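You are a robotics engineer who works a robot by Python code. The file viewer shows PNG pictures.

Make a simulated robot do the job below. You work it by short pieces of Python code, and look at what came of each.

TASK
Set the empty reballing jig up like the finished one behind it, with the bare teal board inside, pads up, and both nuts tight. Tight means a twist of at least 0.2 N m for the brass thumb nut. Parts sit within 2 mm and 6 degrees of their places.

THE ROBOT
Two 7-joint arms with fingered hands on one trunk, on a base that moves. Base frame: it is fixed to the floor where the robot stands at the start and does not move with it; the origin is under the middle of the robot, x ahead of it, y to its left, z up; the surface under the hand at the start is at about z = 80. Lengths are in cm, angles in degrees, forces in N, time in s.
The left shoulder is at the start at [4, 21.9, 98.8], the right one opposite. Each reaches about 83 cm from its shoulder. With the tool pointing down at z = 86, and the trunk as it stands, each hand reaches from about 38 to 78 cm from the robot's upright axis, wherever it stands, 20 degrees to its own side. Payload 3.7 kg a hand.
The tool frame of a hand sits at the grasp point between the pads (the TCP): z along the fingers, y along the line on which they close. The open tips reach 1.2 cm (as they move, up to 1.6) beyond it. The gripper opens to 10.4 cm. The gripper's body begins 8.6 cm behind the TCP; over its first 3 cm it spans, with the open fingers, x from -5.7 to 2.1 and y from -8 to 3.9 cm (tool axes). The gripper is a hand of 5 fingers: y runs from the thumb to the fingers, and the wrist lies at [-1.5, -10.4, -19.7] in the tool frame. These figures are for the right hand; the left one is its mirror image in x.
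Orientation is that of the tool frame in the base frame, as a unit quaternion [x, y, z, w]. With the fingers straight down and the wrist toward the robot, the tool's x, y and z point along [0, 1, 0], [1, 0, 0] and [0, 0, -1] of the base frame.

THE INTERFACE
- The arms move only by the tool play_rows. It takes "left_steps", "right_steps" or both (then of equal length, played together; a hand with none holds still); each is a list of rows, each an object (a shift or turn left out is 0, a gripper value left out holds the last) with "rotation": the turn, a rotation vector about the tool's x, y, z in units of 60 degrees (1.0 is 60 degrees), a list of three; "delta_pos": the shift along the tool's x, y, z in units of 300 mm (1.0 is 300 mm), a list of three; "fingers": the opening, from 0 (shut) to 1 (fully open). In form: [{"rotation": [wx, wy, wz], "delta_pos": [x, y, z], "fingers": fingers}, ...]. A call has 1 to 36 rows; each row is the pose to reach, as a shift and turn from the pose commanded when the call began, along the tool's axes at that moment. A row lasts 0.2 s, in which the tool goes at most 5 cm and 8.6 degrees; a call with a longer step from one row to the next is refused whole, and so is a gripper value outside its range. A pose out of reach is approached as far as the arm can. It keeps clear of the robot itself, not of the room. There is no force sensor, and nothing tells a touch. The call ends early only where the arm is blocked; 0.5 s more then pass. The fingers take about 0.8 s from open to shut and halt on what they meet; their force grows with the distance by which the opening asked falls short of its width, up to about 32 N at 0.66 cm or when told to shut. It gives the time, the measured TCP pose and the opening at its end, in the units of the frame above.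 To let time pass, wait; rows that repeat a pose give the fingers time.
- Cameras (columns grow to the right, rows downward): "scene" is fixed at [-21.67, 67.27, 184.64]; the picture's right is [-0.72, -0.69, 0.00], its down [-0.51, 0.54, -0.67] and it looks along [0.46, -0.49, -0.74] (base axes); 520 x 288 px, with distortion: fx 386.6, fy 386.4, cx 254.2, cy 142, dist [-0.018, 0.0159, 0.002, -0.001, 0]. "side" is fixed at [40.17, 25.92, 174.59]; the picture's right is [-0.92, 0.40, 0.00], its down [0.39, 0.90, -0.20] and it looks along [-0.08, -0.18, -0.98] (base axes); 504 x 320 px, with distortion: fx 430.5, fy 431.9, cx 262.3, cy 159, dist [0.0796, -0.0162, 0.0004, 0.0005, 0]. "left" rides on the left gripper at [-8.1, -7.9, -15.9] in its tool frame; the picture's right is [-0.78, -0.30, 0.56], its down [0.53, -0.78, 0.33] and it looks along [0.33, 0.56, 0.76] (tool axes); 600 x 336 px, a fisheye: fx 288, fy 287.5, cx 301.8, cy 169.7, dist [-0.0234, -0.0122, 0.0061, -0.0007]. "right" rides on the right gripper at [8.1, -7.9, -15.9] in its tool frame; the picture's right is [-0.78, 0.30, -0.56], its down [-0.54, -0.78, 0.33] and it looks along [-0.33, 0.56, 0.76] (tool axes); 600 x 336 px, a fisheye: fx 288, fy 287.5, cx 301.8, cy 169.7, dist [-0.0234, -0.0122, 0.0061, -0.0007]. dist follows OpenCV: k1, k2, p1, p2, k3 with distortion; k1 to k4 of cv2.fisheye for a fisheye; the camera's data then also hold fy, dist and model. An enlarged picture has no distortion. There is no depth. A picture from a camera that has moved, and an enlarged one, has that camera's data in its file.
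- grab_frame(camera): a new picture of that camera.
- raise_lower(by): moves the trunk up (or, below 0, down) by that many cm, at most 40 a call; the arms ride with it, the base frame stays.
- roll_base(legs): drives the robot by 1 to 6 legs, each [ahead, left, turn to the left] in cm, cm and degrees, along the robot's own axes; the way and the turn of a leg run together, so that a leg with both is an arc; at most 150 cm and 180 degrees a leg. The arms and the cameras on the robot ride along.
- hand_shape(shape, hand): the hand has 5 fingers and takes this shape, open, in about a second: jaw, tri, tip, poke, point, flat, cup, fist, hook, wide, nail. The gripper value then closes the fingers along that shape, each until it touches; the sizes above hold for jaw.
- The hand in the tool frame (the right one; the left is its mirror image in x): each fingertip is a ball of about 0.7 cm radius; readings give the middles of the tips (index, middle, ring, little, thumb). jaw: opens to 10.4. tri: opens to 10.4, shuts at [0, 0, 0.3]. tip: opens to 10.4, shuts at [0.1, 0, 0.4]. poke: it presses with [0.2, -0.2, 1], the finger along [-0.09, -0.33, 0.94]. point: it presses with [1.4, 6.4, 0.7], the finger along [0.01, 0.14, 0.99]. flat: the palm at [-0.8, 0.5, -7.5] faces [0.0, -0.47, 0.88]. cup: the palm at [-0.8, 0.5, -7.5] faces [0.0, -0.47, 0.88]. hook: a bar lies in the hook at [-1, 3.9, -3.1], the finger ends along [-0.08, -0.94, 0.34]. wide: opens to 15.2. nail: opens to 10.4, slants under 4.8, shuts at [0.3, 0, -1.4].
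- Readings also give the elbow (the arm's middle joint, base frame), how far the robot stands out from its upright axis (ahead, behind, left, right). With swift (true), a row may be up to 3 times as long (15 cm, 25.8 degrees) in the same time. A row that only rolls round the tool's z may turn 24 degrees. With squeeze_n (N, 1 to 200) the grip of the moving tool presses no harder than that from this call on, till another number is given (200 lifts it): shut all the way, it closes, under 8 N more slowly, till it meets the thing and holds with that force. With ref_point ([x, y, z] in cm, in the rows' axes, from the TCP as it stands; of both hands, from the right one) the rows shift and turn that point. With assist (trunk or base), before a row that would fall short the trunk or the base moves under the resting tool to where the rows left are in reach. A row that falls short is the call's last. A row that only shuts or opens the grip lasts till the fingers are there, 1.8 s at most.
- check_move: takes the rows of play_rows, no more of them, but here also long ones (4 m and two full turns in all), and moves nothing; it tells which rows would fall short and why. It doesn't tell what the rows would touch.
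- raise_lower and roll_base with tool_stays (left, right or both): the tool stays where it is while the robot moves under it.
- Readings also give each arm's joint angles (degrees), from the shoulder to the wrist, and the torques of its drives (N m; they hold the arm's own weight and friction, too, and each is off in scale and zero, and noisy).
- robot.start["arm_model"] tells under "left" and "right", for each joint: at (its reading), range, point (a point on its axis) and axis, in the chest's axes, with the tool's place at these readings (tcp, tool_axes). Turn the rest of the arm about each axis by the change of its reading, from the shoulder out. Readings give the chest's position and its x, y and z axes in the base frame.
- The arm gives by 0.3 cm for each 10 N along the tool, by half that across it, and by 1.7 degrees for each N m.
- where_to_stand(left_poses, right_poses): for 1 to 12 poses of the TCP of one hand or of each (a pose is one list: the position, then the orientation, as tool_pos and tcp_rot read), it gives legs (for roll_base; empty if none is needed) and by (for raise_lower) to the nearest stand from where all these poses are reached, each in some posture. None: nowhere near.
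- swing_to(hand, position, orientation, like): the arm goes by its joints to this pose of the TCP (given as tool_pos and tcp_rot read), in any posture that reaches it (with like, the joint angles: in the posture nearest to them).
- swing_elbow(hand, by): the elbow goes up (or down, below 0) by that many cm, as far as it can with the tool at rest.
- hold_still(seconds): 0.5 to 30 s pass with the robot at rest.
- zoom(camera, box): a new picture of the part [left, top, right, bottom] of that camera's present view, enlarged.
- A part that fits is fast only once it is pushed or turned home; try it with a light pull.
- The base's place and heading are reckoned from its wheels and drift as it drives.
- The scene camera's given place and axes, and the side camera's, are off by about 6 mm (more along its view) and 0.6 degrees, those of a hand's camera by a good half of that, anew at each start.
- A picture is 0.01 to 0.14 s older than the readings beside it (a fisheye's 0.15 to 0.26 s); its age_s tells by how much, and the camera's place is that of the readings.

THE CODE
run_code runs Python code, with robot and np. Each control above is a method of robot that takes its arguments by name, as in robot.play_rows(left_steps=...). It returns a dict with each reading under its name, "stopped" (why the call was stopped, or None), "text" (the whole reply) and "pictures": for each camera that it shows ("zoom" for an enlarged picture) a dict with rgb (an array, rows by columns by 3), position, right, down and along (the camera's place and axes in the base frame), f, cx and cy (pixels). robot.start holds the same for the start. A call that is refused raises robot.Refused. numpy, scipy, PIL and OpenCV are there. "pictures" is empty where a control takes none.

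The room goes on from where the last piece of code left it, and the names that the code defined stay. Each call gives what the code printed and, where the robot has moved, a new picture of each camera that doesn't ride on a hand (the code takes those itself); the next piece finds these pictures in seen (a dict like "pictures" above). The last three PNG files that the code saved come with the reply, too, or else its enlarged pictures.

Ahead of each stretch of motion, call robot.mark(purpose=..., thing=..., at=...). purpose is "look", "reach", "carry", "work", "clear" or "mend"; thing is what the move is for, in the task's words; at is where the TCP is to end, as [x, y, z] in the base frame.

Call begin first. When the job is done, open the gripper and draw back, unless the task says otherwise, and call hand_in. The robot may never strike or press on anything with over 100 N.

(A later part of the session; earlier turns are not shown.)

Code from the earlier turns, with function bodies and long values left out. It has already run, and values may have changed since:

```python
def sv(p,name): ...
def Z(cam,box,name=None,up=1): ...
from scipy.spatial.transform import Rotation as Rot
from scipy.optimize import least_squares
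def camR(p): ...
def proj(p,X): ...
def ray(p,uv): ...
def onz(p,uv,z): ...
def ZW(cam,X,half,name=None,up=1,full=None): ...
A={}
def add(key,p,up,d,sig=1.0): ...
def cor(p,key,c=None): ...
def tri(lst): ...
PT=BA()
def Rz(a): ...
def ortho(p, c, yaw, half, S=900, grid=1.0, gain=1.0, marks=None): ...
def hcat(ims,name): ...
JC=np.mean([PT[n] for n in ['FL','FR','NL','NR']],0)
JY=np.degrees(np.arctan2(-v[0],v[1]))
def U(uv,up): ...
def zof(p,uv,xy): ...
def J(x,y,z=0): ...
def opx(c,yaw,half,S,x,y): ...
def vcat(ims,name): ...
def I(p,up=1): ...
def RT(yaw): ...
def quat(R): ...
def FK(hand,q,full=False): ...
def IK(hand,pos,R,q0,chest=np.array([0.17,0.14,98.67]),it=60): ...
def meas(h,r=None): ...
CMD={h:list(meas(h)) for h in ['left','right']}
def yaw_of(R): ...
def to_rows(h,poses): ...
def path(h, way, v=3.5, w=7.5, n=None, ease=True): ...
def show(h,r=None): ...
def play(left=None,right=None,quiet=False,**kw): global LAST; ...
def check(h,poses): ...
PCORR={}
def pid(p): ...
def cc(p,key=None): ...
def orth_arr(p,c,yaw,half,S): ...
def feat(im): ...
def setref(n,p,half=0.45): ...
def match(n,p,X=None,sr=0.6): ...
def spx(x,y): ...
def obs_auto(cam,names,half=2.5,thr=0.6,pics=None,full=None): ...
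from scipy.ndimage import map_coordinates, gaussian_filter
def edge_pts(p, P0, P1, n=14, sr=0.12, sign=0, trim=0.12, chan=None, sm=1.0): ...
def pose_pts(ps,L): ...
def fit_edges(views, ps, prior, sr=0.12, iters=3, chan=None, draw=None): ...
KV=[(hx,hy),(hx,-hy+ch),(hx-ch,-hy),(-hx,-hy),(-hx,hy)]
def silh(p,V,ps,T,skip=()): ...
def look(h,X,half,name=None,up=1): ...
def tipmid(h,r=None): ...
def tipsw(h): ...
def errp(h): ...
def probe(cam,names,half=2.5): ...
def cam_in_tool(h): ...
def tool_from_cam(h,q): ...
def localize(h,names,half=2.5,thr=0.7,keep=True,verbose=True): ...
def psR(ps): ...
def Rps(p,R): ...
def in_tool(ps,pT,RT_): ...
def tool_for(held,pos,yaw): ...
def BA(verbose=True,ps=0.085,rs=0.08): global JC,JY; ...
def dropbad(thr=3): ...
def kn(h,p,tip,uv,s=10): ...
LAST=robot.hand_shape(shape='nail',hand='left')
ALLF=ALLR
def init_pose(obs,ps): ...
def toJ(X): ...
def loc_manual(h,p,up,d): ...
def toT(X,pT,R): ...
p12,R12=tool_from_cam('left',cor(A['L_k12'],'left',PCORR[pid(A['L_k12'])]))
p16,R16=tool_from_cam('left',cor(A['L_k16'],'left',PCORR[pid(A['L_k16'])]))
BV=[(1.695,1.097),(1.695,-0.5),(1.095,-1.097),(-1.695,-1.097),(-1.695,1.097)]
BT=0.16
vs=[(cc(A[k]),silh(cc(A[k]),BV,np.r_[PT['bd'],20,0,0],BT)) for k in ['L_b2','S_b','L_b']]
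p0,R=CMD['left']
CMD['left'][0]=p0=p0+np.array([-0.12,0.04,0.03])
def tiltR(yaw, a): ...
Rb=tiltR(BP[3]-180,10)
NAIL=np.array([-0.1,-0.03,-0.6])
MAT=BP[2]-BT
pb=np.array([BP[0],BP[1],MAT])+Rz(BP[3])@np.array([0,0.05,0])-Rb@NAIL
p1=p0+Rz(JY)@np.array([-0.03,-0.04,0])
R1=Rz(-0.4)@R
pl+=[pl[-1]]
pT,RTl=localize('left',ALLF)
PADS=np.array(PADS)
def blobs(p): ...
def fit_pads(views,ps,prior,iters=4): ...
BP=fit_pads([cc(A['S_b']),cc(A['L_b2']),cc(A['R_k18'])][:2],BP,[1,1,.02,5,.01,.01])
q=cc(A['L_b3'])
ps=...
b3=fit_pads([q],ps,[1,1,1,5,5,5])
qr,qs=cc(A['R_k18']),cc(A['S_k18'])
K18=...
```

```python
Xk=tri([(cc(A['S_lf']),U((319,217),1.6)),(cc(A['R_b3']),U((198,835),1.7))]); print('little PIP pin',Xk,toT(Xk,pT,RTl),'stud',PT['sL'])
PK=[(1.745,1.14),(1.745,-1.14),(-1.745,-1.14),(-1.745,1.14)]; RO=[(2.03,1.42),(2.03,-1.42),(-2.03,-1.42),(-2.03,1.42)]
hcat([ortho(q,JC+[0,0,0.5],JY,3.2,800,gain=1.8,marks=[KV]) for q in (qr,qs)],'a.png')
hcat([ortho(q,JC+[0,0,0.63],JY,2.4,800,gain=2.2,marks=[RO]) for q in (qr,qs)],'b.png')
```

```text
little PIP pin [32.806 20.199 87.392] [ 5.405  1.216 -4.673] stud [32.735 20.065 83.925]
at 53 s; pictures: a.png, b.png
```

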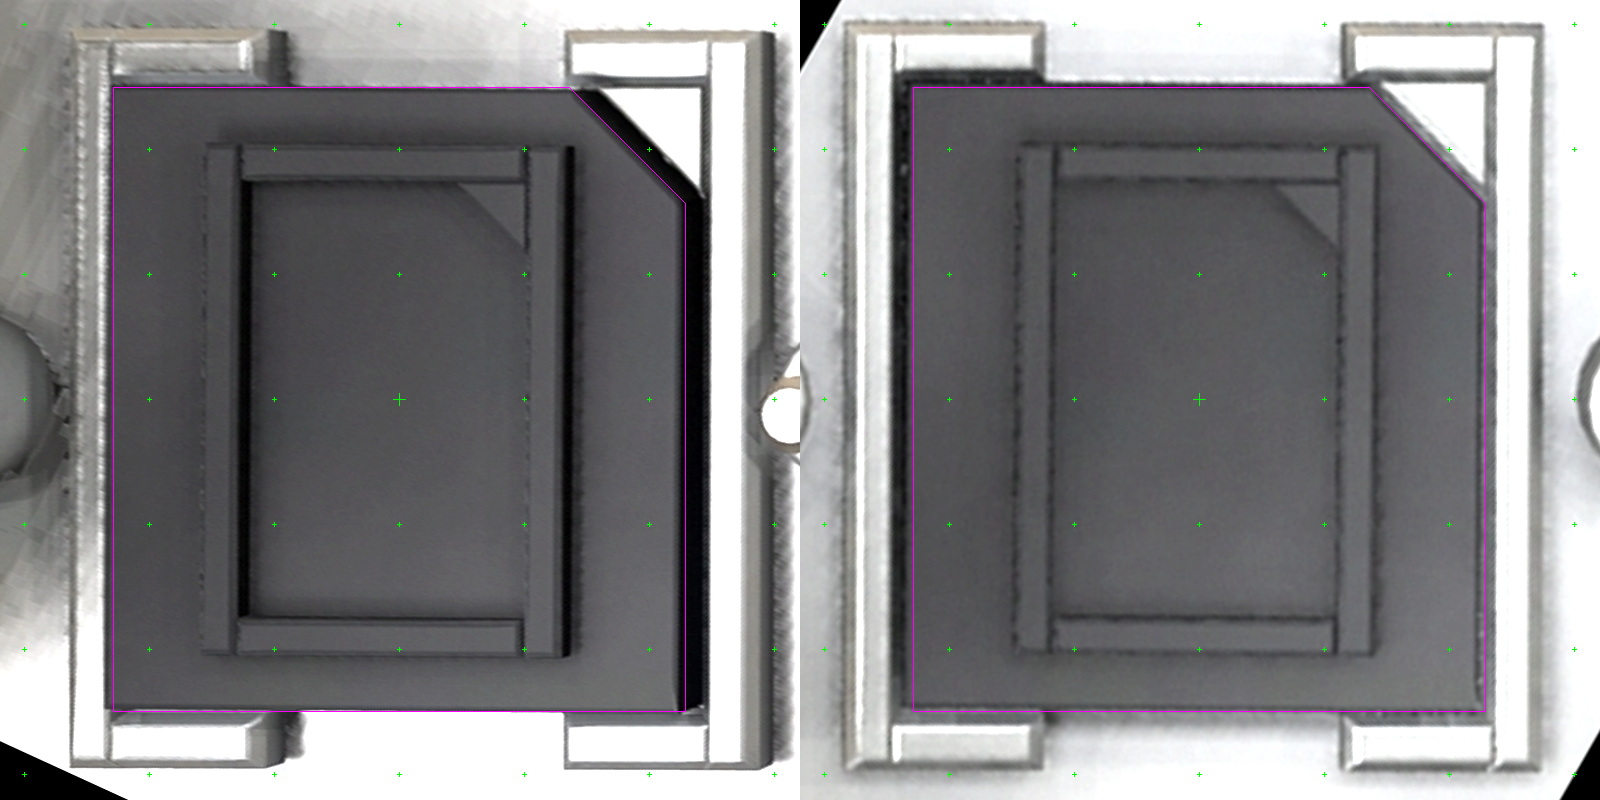

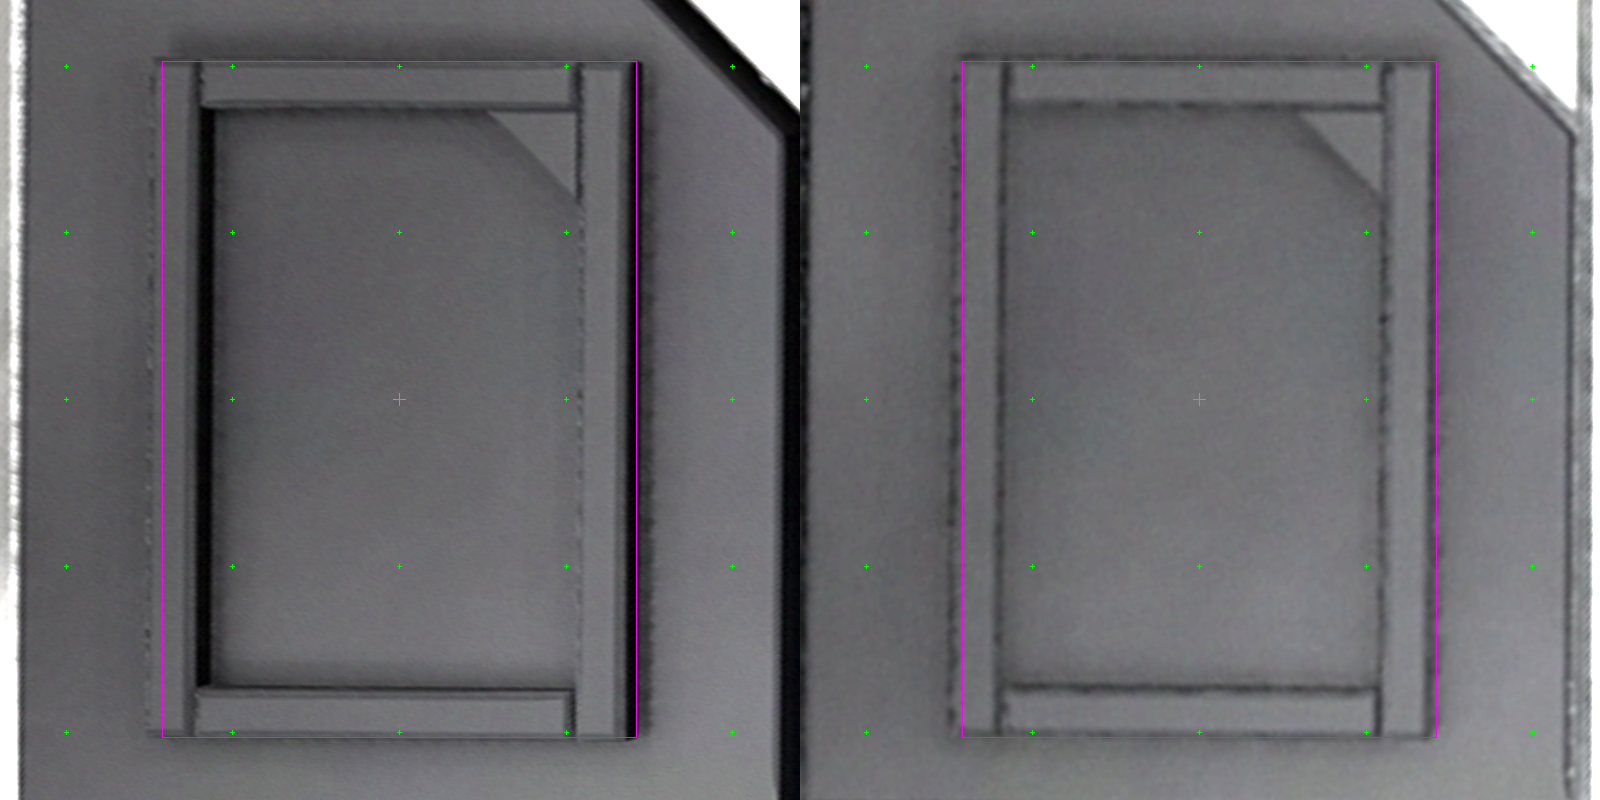

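```python
CMD['left'][0]=pT-(b3-BP)[:3]
Rb=tiltR(BP[3]-180+0.1,10)
NAIL=np.array([-0.2,0.02,-0.55])
pb=np.array([BP[0],BP[1],MAT])+Rz(BP[3])@np.array([0,0.03,0])-Rb@NAIL; print(pb)
robot.mark(purpose='reach',thing='bare teal board',at=pb.tolist())
g=0.35
play(left=[(pb+[0,0,z],Rb,g) for z in (1.6,0.9,0.4,0.1,-0.1,-0.1)])
def tcp_by_board(p,ps_known,init=None):
    q=cor(p,'left'); b=fit_pads([q],ps_known if init is None else init,[1,1,1,5,5,5])
    pT,R=tool_from_cam('left',p); dR=psR(ps_known)@psR(b).T
    return ps_known[:3]+dR@(pT-b[:3]),dR@R
A['L_b4']=look('left',BP[:3],3.2,'a.png',1.7)
pT,RTl=tcp_by_board(A['L_b4'],BP); print(pT,pT-CMD['left'][0])
A['R_b4']=look('right',BP[:3]+[0,-1,1],4); A['C_b4']=look('scene',BP[:3],3.5,'c.png',2)
A['R_b4']=Z('right',[25,25,85,85],'b.png',1.7)
```

```text
[32.504 24.678 79.758]
left t 54.4 pos [32.58 24.71 79.73] yaw -159.81 err [0.076 0.032 0.072] rot err [0.18 0.08 0.2 ] w 3.67 stopped None
   q [82.9, 63.6, -80.3, 109.6, 126.0, -100.3, -112.6] tau [10.13, 1.22, 6.64, 0.25, 0.79, -0.06, -0.03] chest [0.13, -0.02, 99.04]
   tips [-0.26, 2.5, -1.42] [0.89, -0.42, -4.66] [-0.17, -2.59, -1.51]
pads [32.356 24.846 80.304 20.36  -0.452 -0.109] [54] res mm 0.011
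[32.513 24.764 79.79 ] [0.009 0.086 0.131]
at 54 s; pictures: scene, side, a.png, c.png, b.png
```

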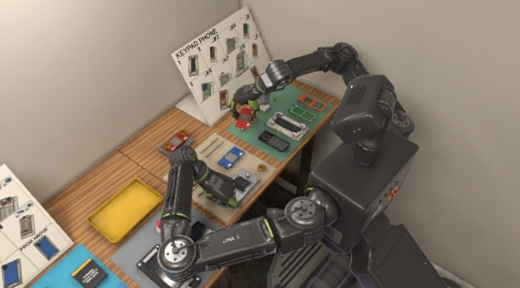

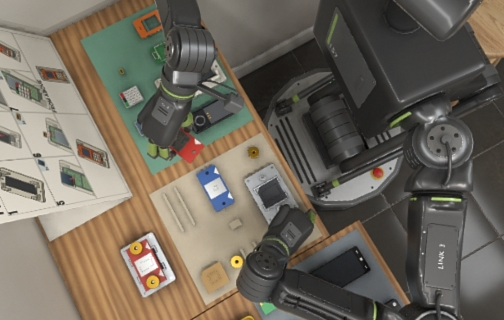

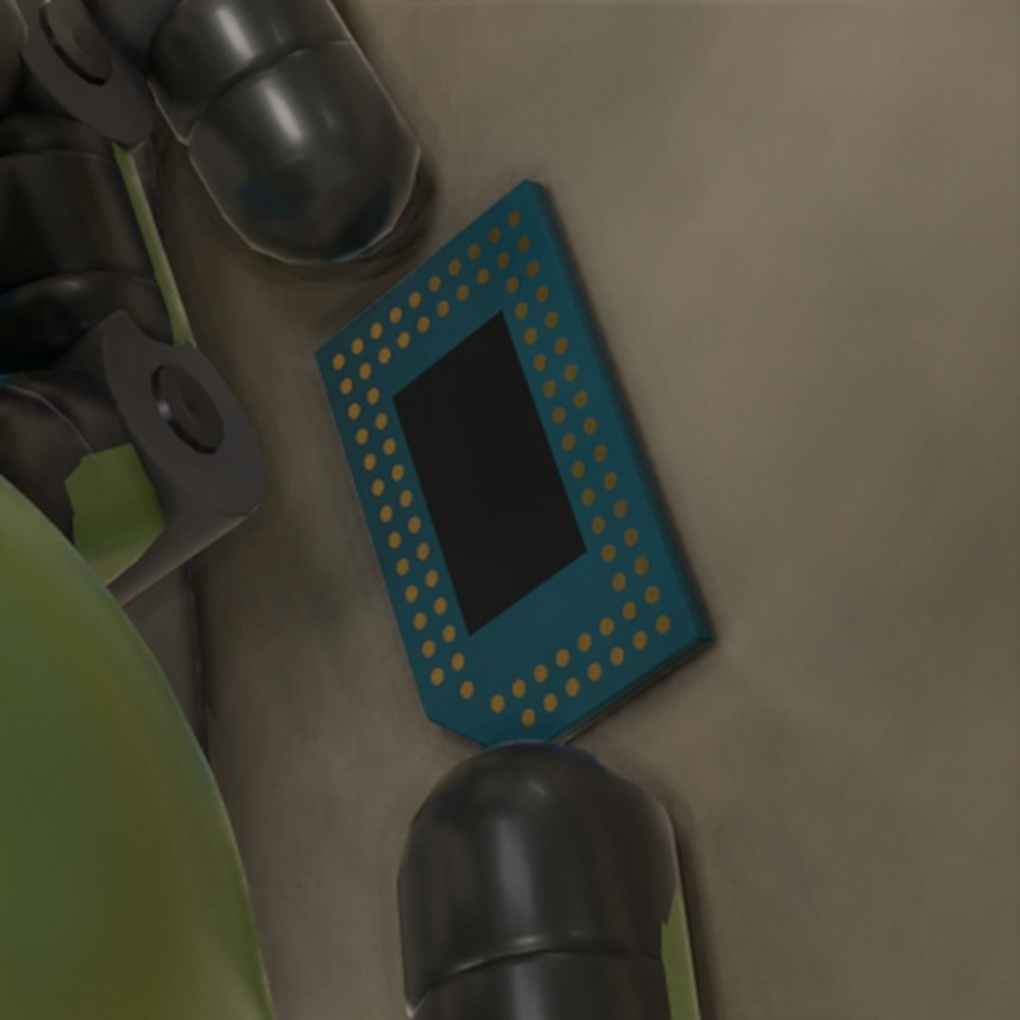

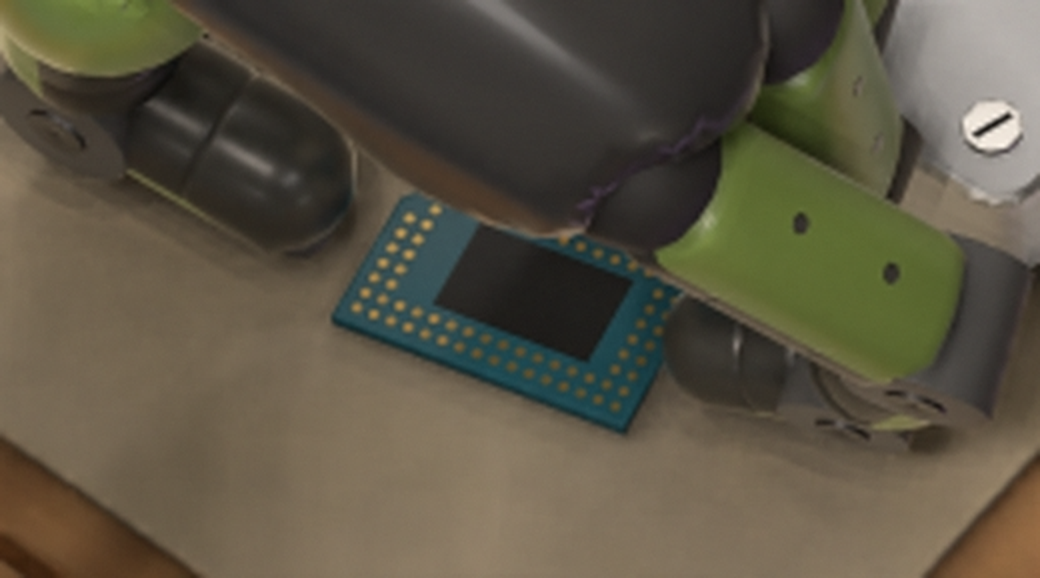

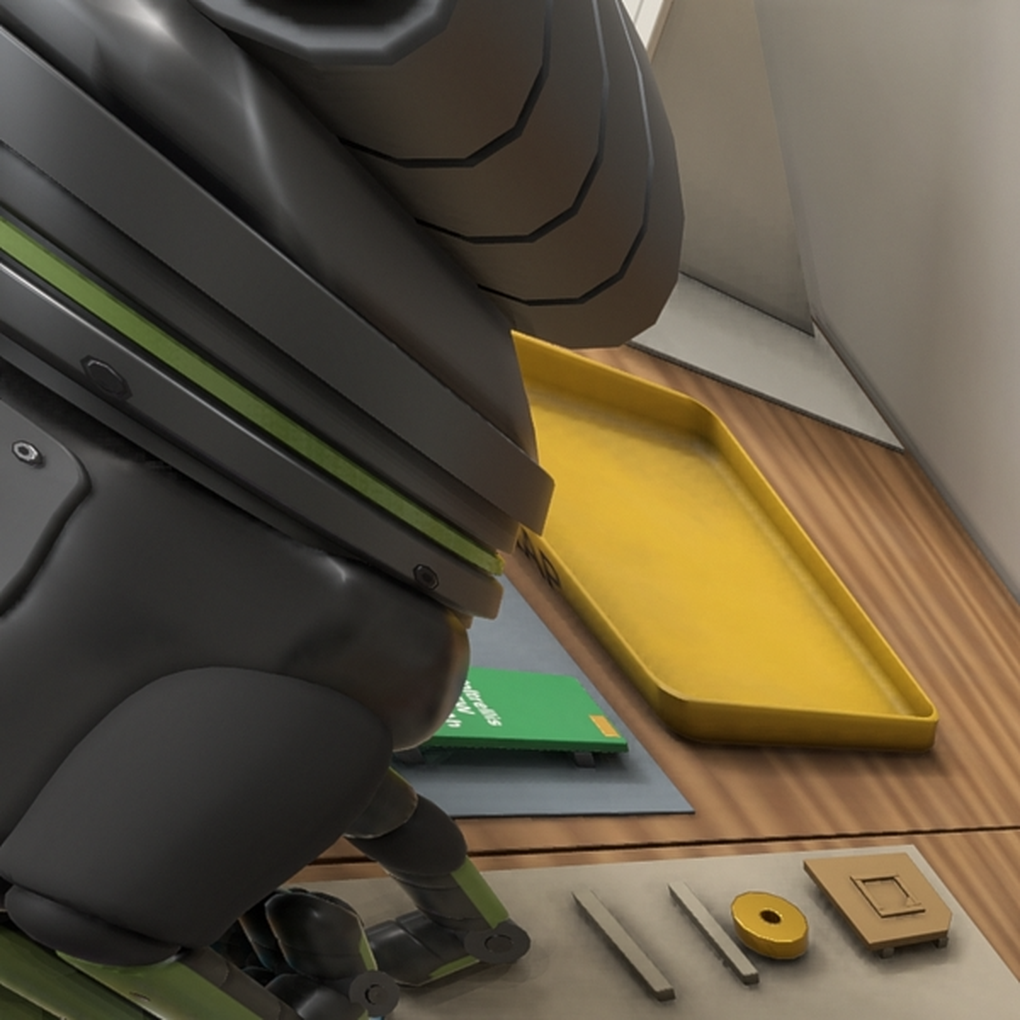

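```python
p0,R=CMD['left']; p1=p0+[0,-0.04,-0.13]
play(left=[(p1,R,g),(p1,R,g)])
play(left=[(p1,R,0.0)],squeeze_n=5)
A['L_b5']=look('left',BP[:3],3.2,'a.png',1.7)
A['C_b5']=look('scene',BP[:3],3.5,'b.png',2)
```

```text
left t 54.9 pos [32.5  24.51 79.57] yaw -159.81 err [-0.004 -0.128  0.042] rot err [0.08 0.15 0.19] w 3.67 stopped None
   q [82.8, 63.4, -80.3, 109.6, 126.0, -100.2, -112.5] tau [9.79, 0.42, 5.95, 0.05, 0.64, 0.03, 0.02] chest [0.12, -0.02, 99.05]
   tips [-0.26, 2.5, -1.42] [0.89, -0.42, -4.66] [-0.17, -2.59, -1.51]
left t 56.0 pos [32.52 24.49 79.6 ] yaw -159.81 err [ 0.016 -0.148  0.072] rot err [0.08 0.15 0.19] w 2.88 stopped None
   q [82.8, 63.4, -80.3, 109.6, 126.0, -100.2, -112.5] tau [9.91, 1.4, 5.78, 0.34, 0.44, -0.04, -0.04] chest [0.11, -0.03, 99.05]
   tips [-0.17, 2.09, -1.37] [0.97, -0.43, -5.11] [-0.18, -2.3, -1.51]
at 56 s; pictures: scene, side, a.png, b.png
```

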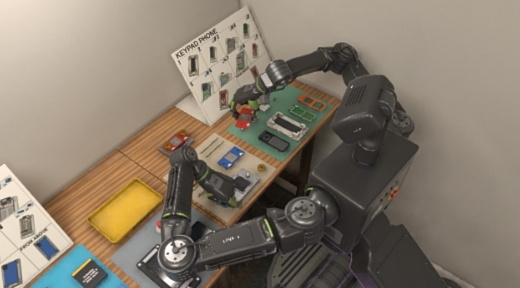

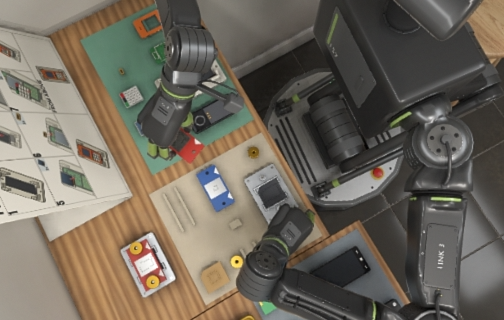

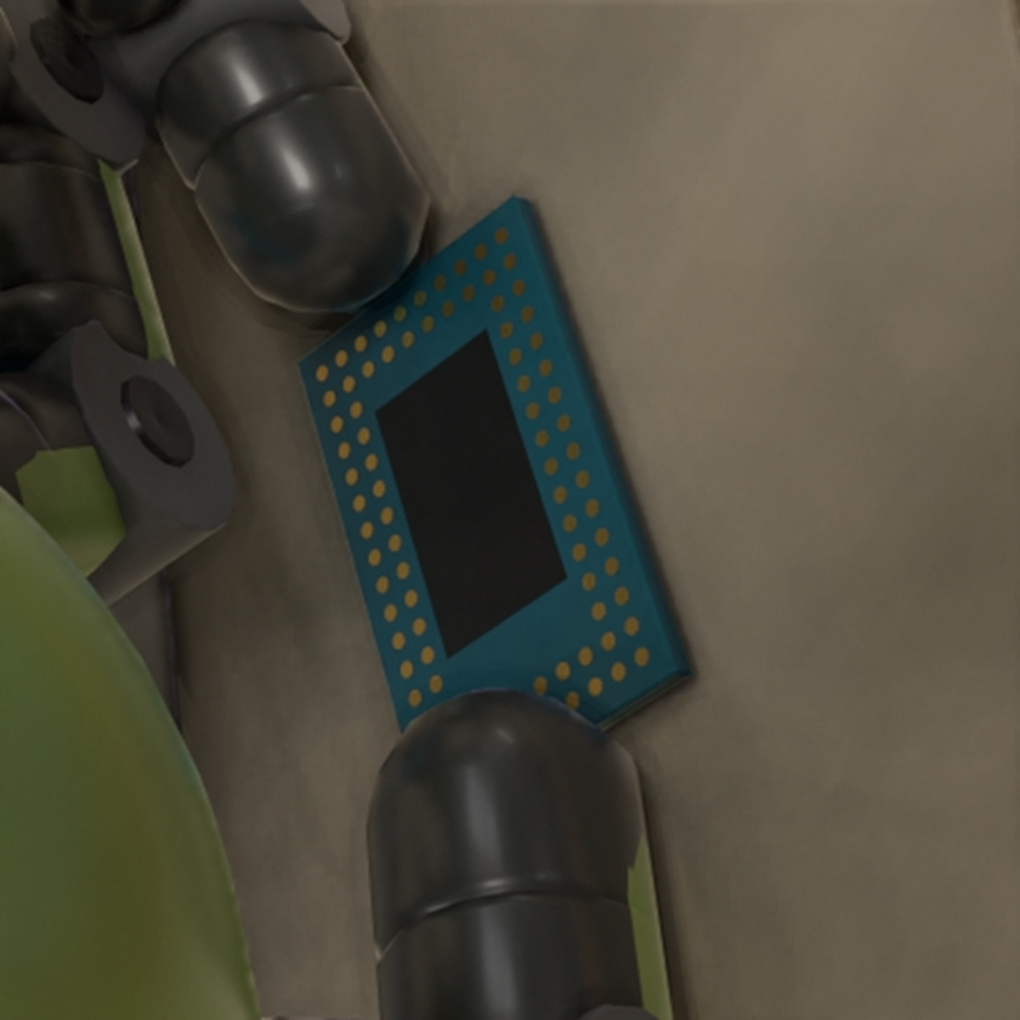

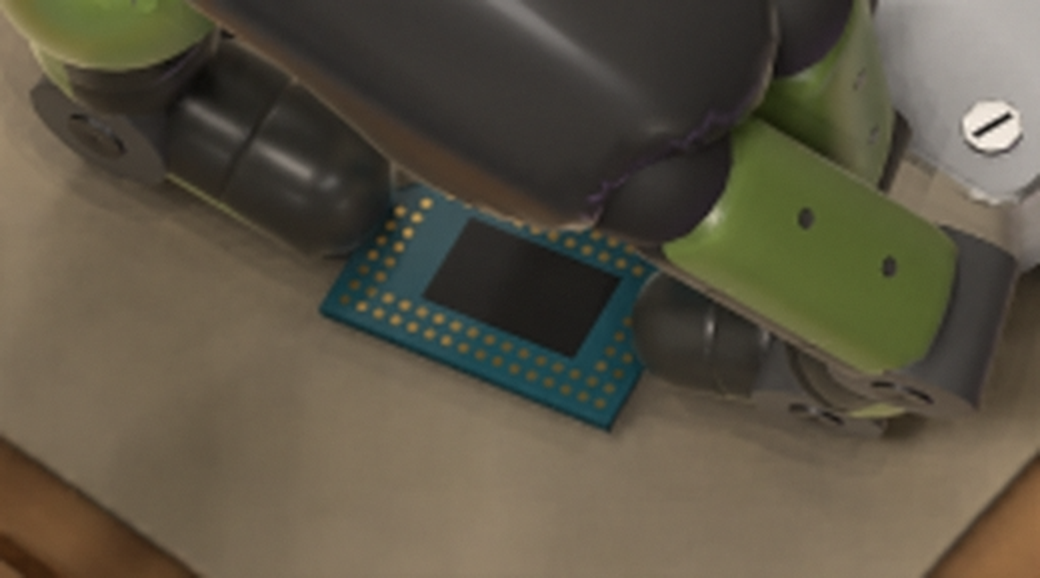

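```python
p0,R=CMD['left']
robot.mark(purpose='carry',thing='bare teal board into the carrier',at=(p0+[0,0,2.4]).tolist())
play(left=[(p0+[0,0,z],R,0.0) for z in (0.4,1.1,1.9,2.4,2.4)])
A['L_b6']=look('left',BP[:3]+[0,0,2.2],3.2,'a.png',1.7)
A['C_b6']=look('scene',BP[:3]+[0,0,2.2],3.5,'b.png',2)
```

```text
left t 57.5 pos [32.58 24.52 81.92] yaw -159.97 err [ 0.076 -0.118 -0.008] rot err [0.02 0.04 0.04] w 0.63 stopped None
   q [85.0, 63.2, -78.5, 109.5, 128.5, -102.6, -110.3] tau [10.05, 0.89, 6.31, -0.15, 0.7, -0.05, 0.03] chest [0.13, -0.02, 99.04]
   tips [-0.34, 0.63, -1.29] [0.93, -0.37, -4.64] [-0.3, -1.2, -1.46]
at 58 s; pictures: scene, side, a.png, b.png
```

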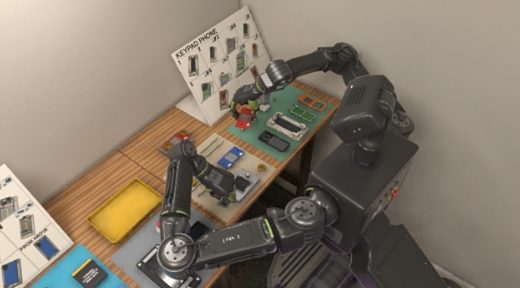

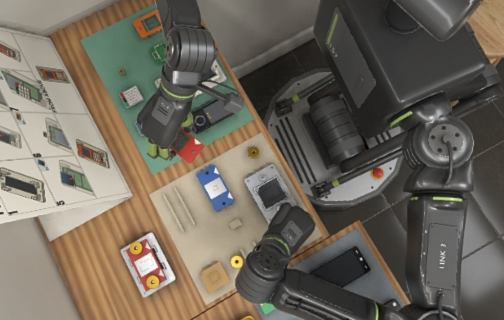

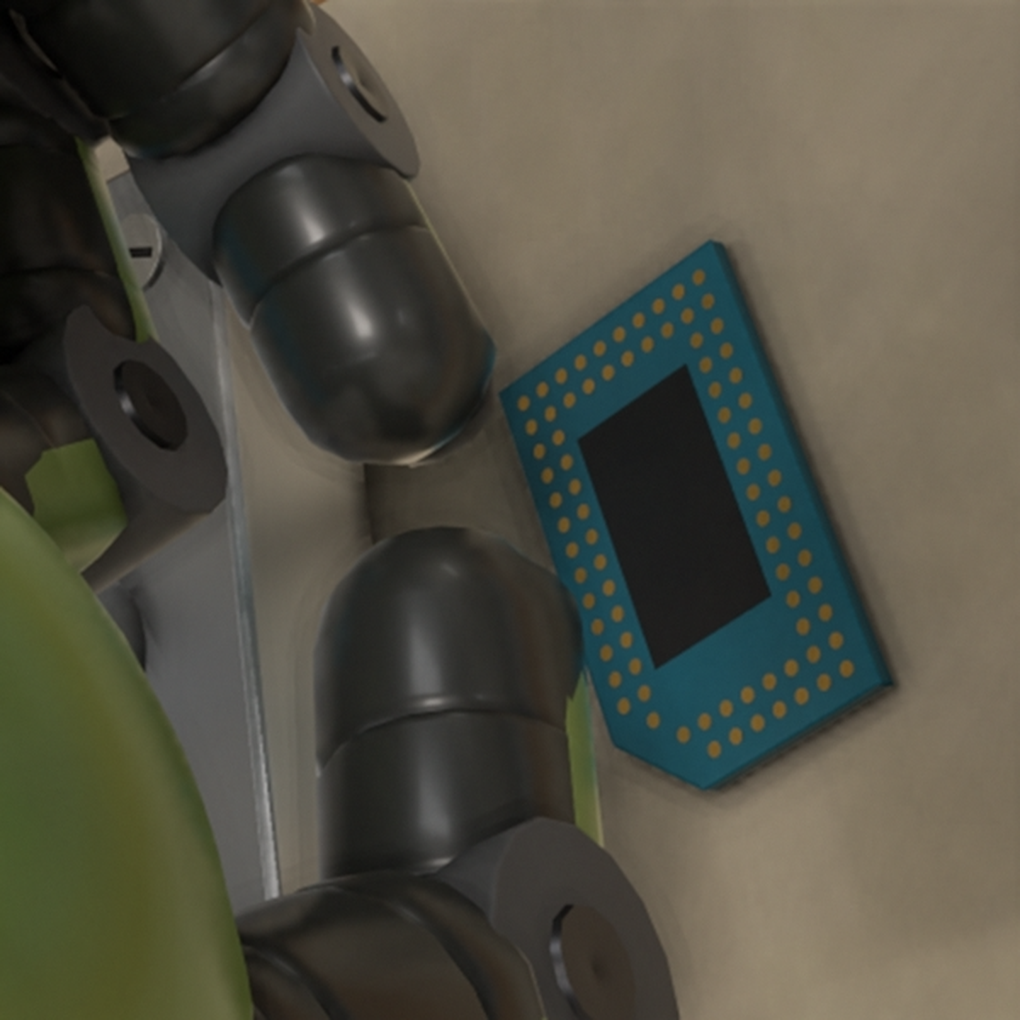

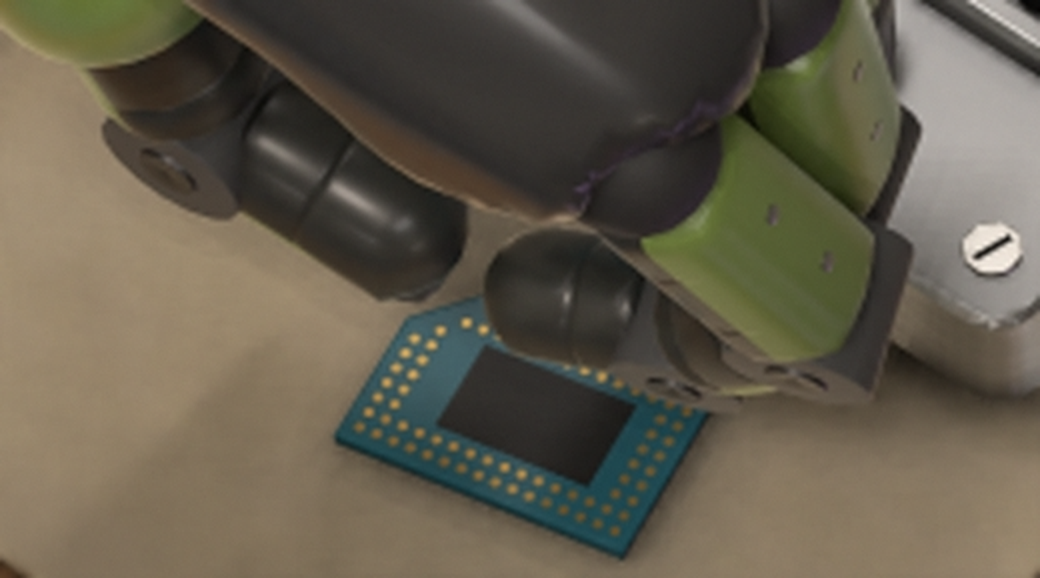

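```python
def force(h,r1,r0):
    # force on the fingertips from the change in drive torques
    q=r1[h+'_joint angles']; T,Rt,P,Ax=FK(h,q,True); Jv=np.cross(Ax,(T-P)/100)
    d=np.array(r1[h+'_joint torques'])-np.array(r0[h+'_joint torques']); W=1/np.array([.25,.5,.25,.35,.07,.06,.04])
    M=np.vstack([-Jv*W[:,None],np.diag([1/2.,1/2.,1/30.])]); F=np.linalg.lstsq(M,np.r_[d*W,0,0,0],rcond=None)[0]; return F
def rd(q,t): return {'left_joint angles':q,'left_joint torques':t}
r0=rd(None,(np.array([10.6,0.1,6.35,-0.11,0.82,-0.15,0.05])+[10.05,0.89,6.31,-0.15,0.7,-0.05,0.03])/2)
for t in ([10.13,1.22,6.64,0.25,0.79,-0.06,-0.03],[9.79,0.42,5.95,0.05,0.64,0.03,0.02],[9.91,1.4,5.78,0.34,0.44,-0.04,-0.04]):
    print(force('left',rd([82.8,63.4,-80.3,109.6,126.0,-100.2,-112.5],t),r0))
localize('right',['FR','NR','NL','bhL','bhR','ftL','ftR','fNL','fNR'])
A['R_b6']=look('right',BP[:3],2.2,'a.png',1.5)
qc=cc(A['C_b6'])
ps=init_pose([(qc,(1.5,0.9,0),U((358,427),2)),(qc,(-1.5,0.9,0),U((615,530),2)),(qc,(1.5,-0.3,0),U((414,339),2)),(cc(A['L_b6']),(-1.5,0.9,0),U((698,277),1.7)),(cc(A['L_b6']),(1.5,0.9,0),U((847,668),1.7)),(cc(A['L_b6']),(-1.5,-0.9,0),U((523,403),1.7))],BP)
BP2=fit_pads([qc],np.r_[ps[:2],BP[2],ps[3],0,0],[1,1,.002,5,.01,.01])
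pT,RTl=tcp_by_board(A['L_b6'],BP2,ps); print(pT,pT-CMD['left'][0])
for yaw,t in [(-160,0),(-152,2),(-148,2),(-148,0)]:
    R=tiltR(yaw,t); pb=np.array([BP2[0],BP2[1],MAT])-R@np.array([-0.17,0,-0.62]); print(yaw,t,toT(PT['sL'],pb,R))
```

```text
[-0.022  0.284 -0.02 ]
[-0.009  0.552  1.841]
[-0.425 -0.138  2.218]
right seen ['FR', 'NR', 'NL', 'bhL', 'bhR', 'ftL', 'ftR', 'fNL', 'fNR'] res 0.35 c [-0.095 -0.011 -0.015 -0.02   0.074 -0.042] 
   TCP [46.456  0.515 91.992] yaw 28.70 vs cmd [-0.044  0.015 -0.008] [ 0.096 -0.658 -0.303]
init [32.335 24.925 80.449 18.512 -0.064  0.387] 0.6639563124978736
pads [32.358 24.897 80.41  18.562 -0.001 -0.   ] [65] res mm 0.044
pads [32.347 24.969 80.503 18.56  -0.043  0.059] [82] res mm 0.011
[32.463 24.541 81.988] [-0.041 -0.097  0.059]
-160 0 [ 4.5    1.298 -4.28 ]
-152 2 [ 4.399  1.936 -4.123]
-148 2 [ 4.253  2.241 -4.128]
-148 0 [ 4.128  2.241 -4.28 ]
at 58 s; pictures: a.png
```

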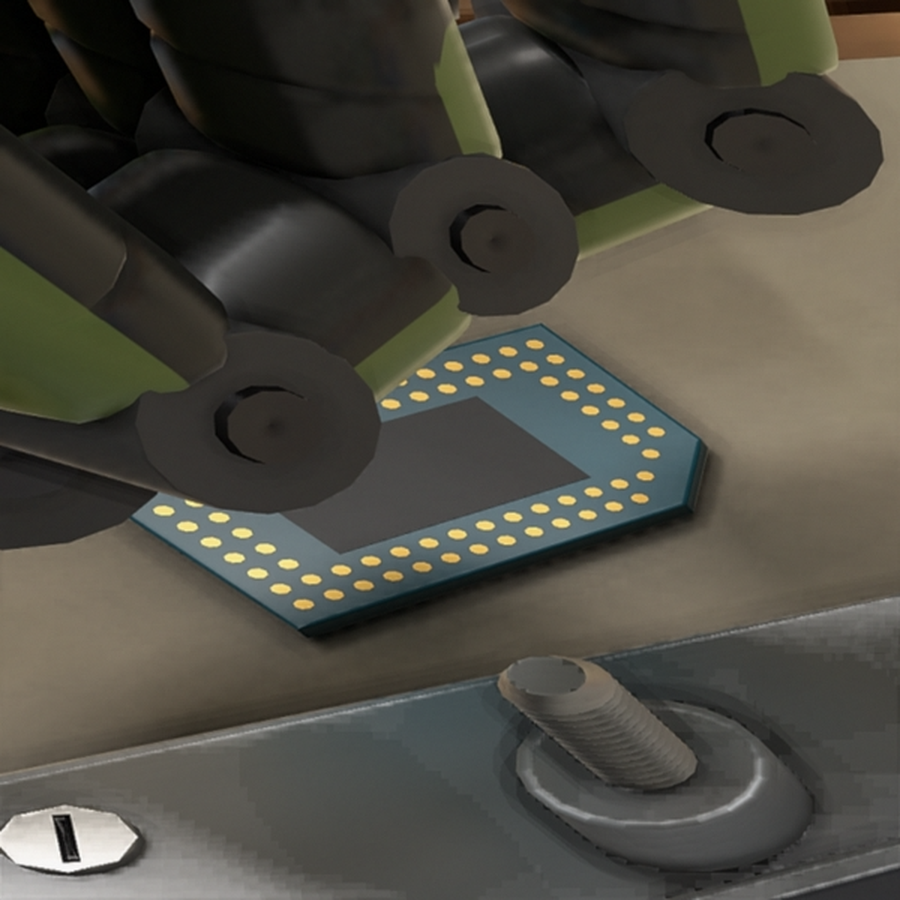

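```python
CMD['left'][0]=pT.copy()
Y=BP2[3]-180
def nail_pose(xy,dz,yaw,t,nail=(-0.18,-0.04,-0.62)):
    R=tiltR(yaw,t); return np.array([xy[0],xy[1],MAT+dz])-R@np.array(nail),R
robot.mark(purpose='mend',thing='bare teal board',at=nail_pose(BP2,0,Y,8)[0].tolist())
rows=[(*nail_pose(BP2,dz,Y,t),g_) for dz,t,g_ in [(2.0,10,0.2),(1.6,9,0.35),(1.1,8,0.35),(0.6,8,0.35),(0.2,8,0.35),(-0.08,8,0.35),(-0.08,8,0.35)]]
r0=LAST
play(left=rows); print('F',force('left',LAST,r0))
play(left=[(*nail_pose(BP2,-0.08,Y,8),0.0)],squeeze_n=5); print('F',force('left',LAST,r0))
ey=Rz(BP2[3])@np.array([0,1,0])
rows=[(*nail_pose(BP2[:3]+ey*s,-0.06,Y,t),0.0) for s,t in [(0.3,8),(0.8,7),(1.3,5.5),(1.7,3),(1.9,0),(1.9,0)]]
play(left=rows); print('F',force('left',LAST,r0))
BP3=BP2.copy(); BP3[:3]+=ey*1.9
A['L_b7']=look('left',BP3[:3],3.2,'a.png',1.7)
A['C_b7']=look('scene',BP3[:3],3.5,'b.png',2)
```

```text
left t 59.2 pos [32.55 24.7  79.71] yaw -161.65 err [0.146 0.067 0.114] rot err [ 0.28  0.02 -0.21] w 3.6 stopped None
   q [84.1, 62.0, -81.7, 109.2, 125.4, -102.0, -111.9] tau [9.68, 1.5, 6.47, 0.33, 0.59, -0.28, -0.03] chest [0.1, 0.12, 99.12]
   tips [-0.17, 2.54, -1.42] [0.93, -0.37, -4.64] [-0.06, -2.6, -1.53]
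F [ 0.354 -0.859  0.314]
left t 60.3 pos [32.55 24.73 79.71] yaw -161.65 err [0.146 0.097 0.114] rot err [ 0.28  0.02 -0.21] w 2.84 stopped None
   q [84.1, 62.0, -81.7, 109.2, 125.4, -102.0, -111.9] tau [10.55, 0.69, 6.27, 0.26, 0.75, -0.16, 0.03] chest [0.1, 0.13, 99.12]
   tips [-0.22, 2.08, -1.36] [0.81, -0.37, -5.14] [-0.21, -2.3, -1.5]
F [ 0.14  -0.346 -0.941]
left t 62.0 pos [32.   26.67 79.7 ] yaw -161.45 err [0.227 0.155 0.115] rot err [ 0.23  0.12 -0.01] w 1.96 stopped None
   q [85.0, 60.9, -83.0, 109.1, 123.7, -106.7, -107.0] tau [10.3, 1.03, 6.8, 0.32, 0.65, -0.12, 0.01] chest [0.1, 0.13, 99.12]
   tips [-0.31, 1.45, -1.52] [0.89, -0.41, -5.5] [-0.23, -1.8, -1.63]
F [-0.422 -0.349 -0.925]
at 62 s; pictures: scene, side, a.png, b.png
```

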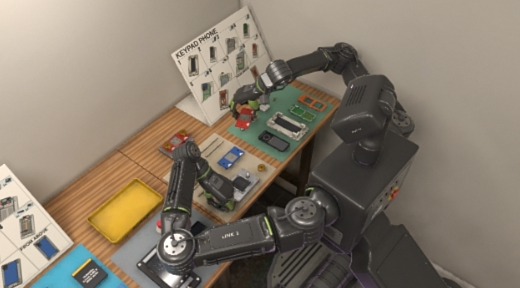

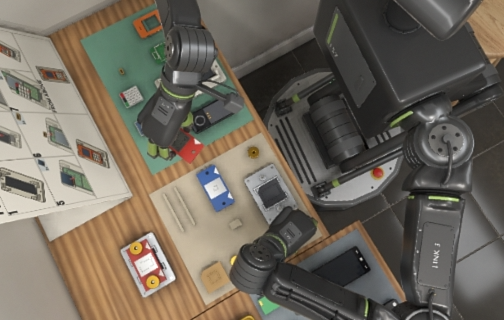

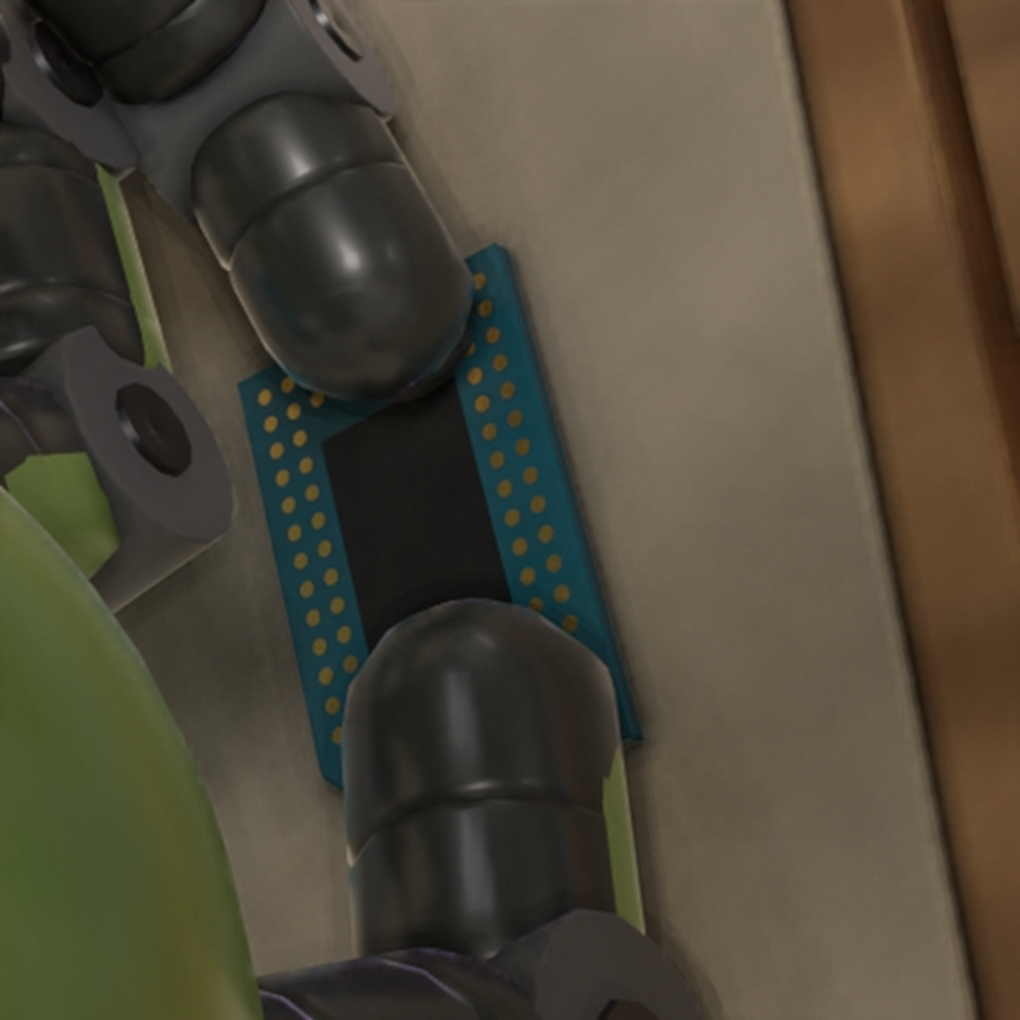

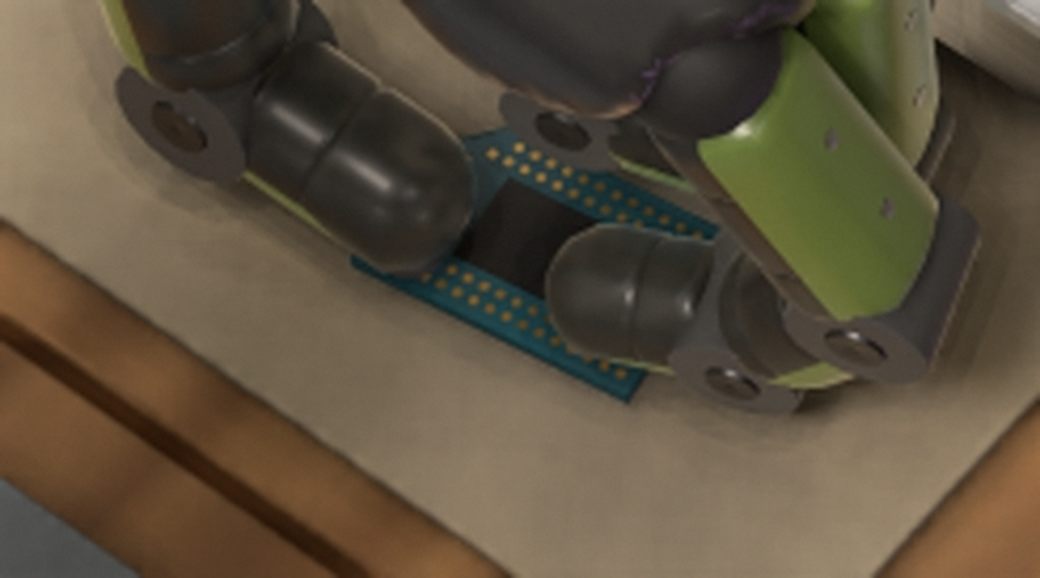

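```python
qc=cc(A['C_b7']); ql=cc(A['L_b7'])
ps=init_pose([(qc,(-1.5,0.9,0),U((620,375),2)),(qc,(-1.695,1.097,0),U((629,395),2)),(qc,(1.695,1.097,0),U((352,258),2)),(ql,(-1.5,0.9,0),U((479,281),1.7)),(ql,(1.695,1.097,0),U((632,737),1.7)),(ql,(-1.5,-0.9,0),U((264,397),1.7))],BP3)
BP3=fit_pads([qc],np.r_[ps[:2],BP[2],ps[3],0,0],[1,1,.002,5,.01,.01])
b=fit_pads([cor(A['L_b7'],'left')],ps,[1,1,1,5,.3,.3])
pT,RTl=tool_from_cam('left',A['L_b7']); pT=pT+(BP3-b)[:3]; print(pT,pT-CMD['left'][0],yaw_of(RTl))
print(toT(BP3[:3],pT,RTl))
```

```text
init [32.    26.27  80.326 14.256 -1.397  0.143] 1.9553974571442723
pads [31.947 26.341 80.41  14.218 -0.    -0.   ] [42] res mm 0.035
pads [32.004 26.274 80.345 14.484 -0.487  0.043] [49] res mm 0.026
[31.745 26.54  79.705] [-0.028  0.025  0.12 ] -161.27176255505526
[ 0.252 -0.125 -0.706]
at 62 s; pictures: none, as the robot has not moved
```

```python
Y=BP3[3]-180; R=RT(Y-0.1)
pxy=BP3[:3]+Rz(BP3[3])@np.array([0,0.02,0])-R@np.array([-0.2,-0.07,0])+[0.03,-0.025,0]
def P(z): return np.array([pxy[0],pxy[1],z])
robot.mark(purpose='reach',thing='bare teal board',at=P(79.5).tolist())
p0,R0=CMD['left']; r0=LAST
rows=[(p0+[0,0,0.3],R0,0.2),((p0+P(79.6))/2+[0,0,0.45],Rz(-2)@R0,0.35),(P(80.0),R,0.35),(P(79.8),R,0.35),(P(79.55),R,0.35),(P(79.28),R,0.35),(P(79.28),R,0.35)]
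play(left=rows); print('F',force('left',LAST,r0))
A['L_b8']=look('left',BP3[:3],3.2,'a.png',1.7)
A['C_b8']=look('scene',BP3[:3],3.5,'b.png',2)
BP4=fit_pads([cc(A['C_b8'])],BP3,[1,1,.002,5,.01,.01])
pT,RTl=tcp_by_board(A['L_b8'],BP4); print(pT,pT-CMD['left'][0],toT(BP4[:3],pT,RTl))
```

```text
left t 64.0 pos [32.1  26.08 79.44] yaw -166.19 err [ 0.147 -0.044  0.16 ] rot err [ 0.05  0.25 -0.31] w 3.66 stopped None
   q [84.6, 58.8, -82.9, 108.6, 122.8, -108.5, -109.7] tau [9.88, 0.7, 5.58, -0.27, 0.18, -0.06, -0.08] chest [0.07, 0.09, 99.12]
   tips [-0.19, 2.48, -1.5] [0.89, -0.35, -4.67] [-0.14, -2.64, -1.49]
F [-0.675 -0.763  3.334]
pads [31.942 26.335 80.41  14.31  -0.     0.   ] [81] res mm 0.034
numpy/_core/fromnumeric.py:3860: RuntimeWarning: Mean of empty slice.
  return _methods._mean(a, axis=axis, dtype=dtype,
numpy/_core/_methods.py:144: RuntimeWarning: invalid value encountered in scalar divide
  ret = ret.dtype.type(ret / rcount)
pads [31.942 26.335 80.41  14.31  -0.     0.   ] [0] res mm nan
[32.084 26.117 79.57 ] [ 0.131 -0.007  0.29 ] [-0.248  0.09  -0.838]
at 64 s; pictures: scene, side, a.png, b.png
```

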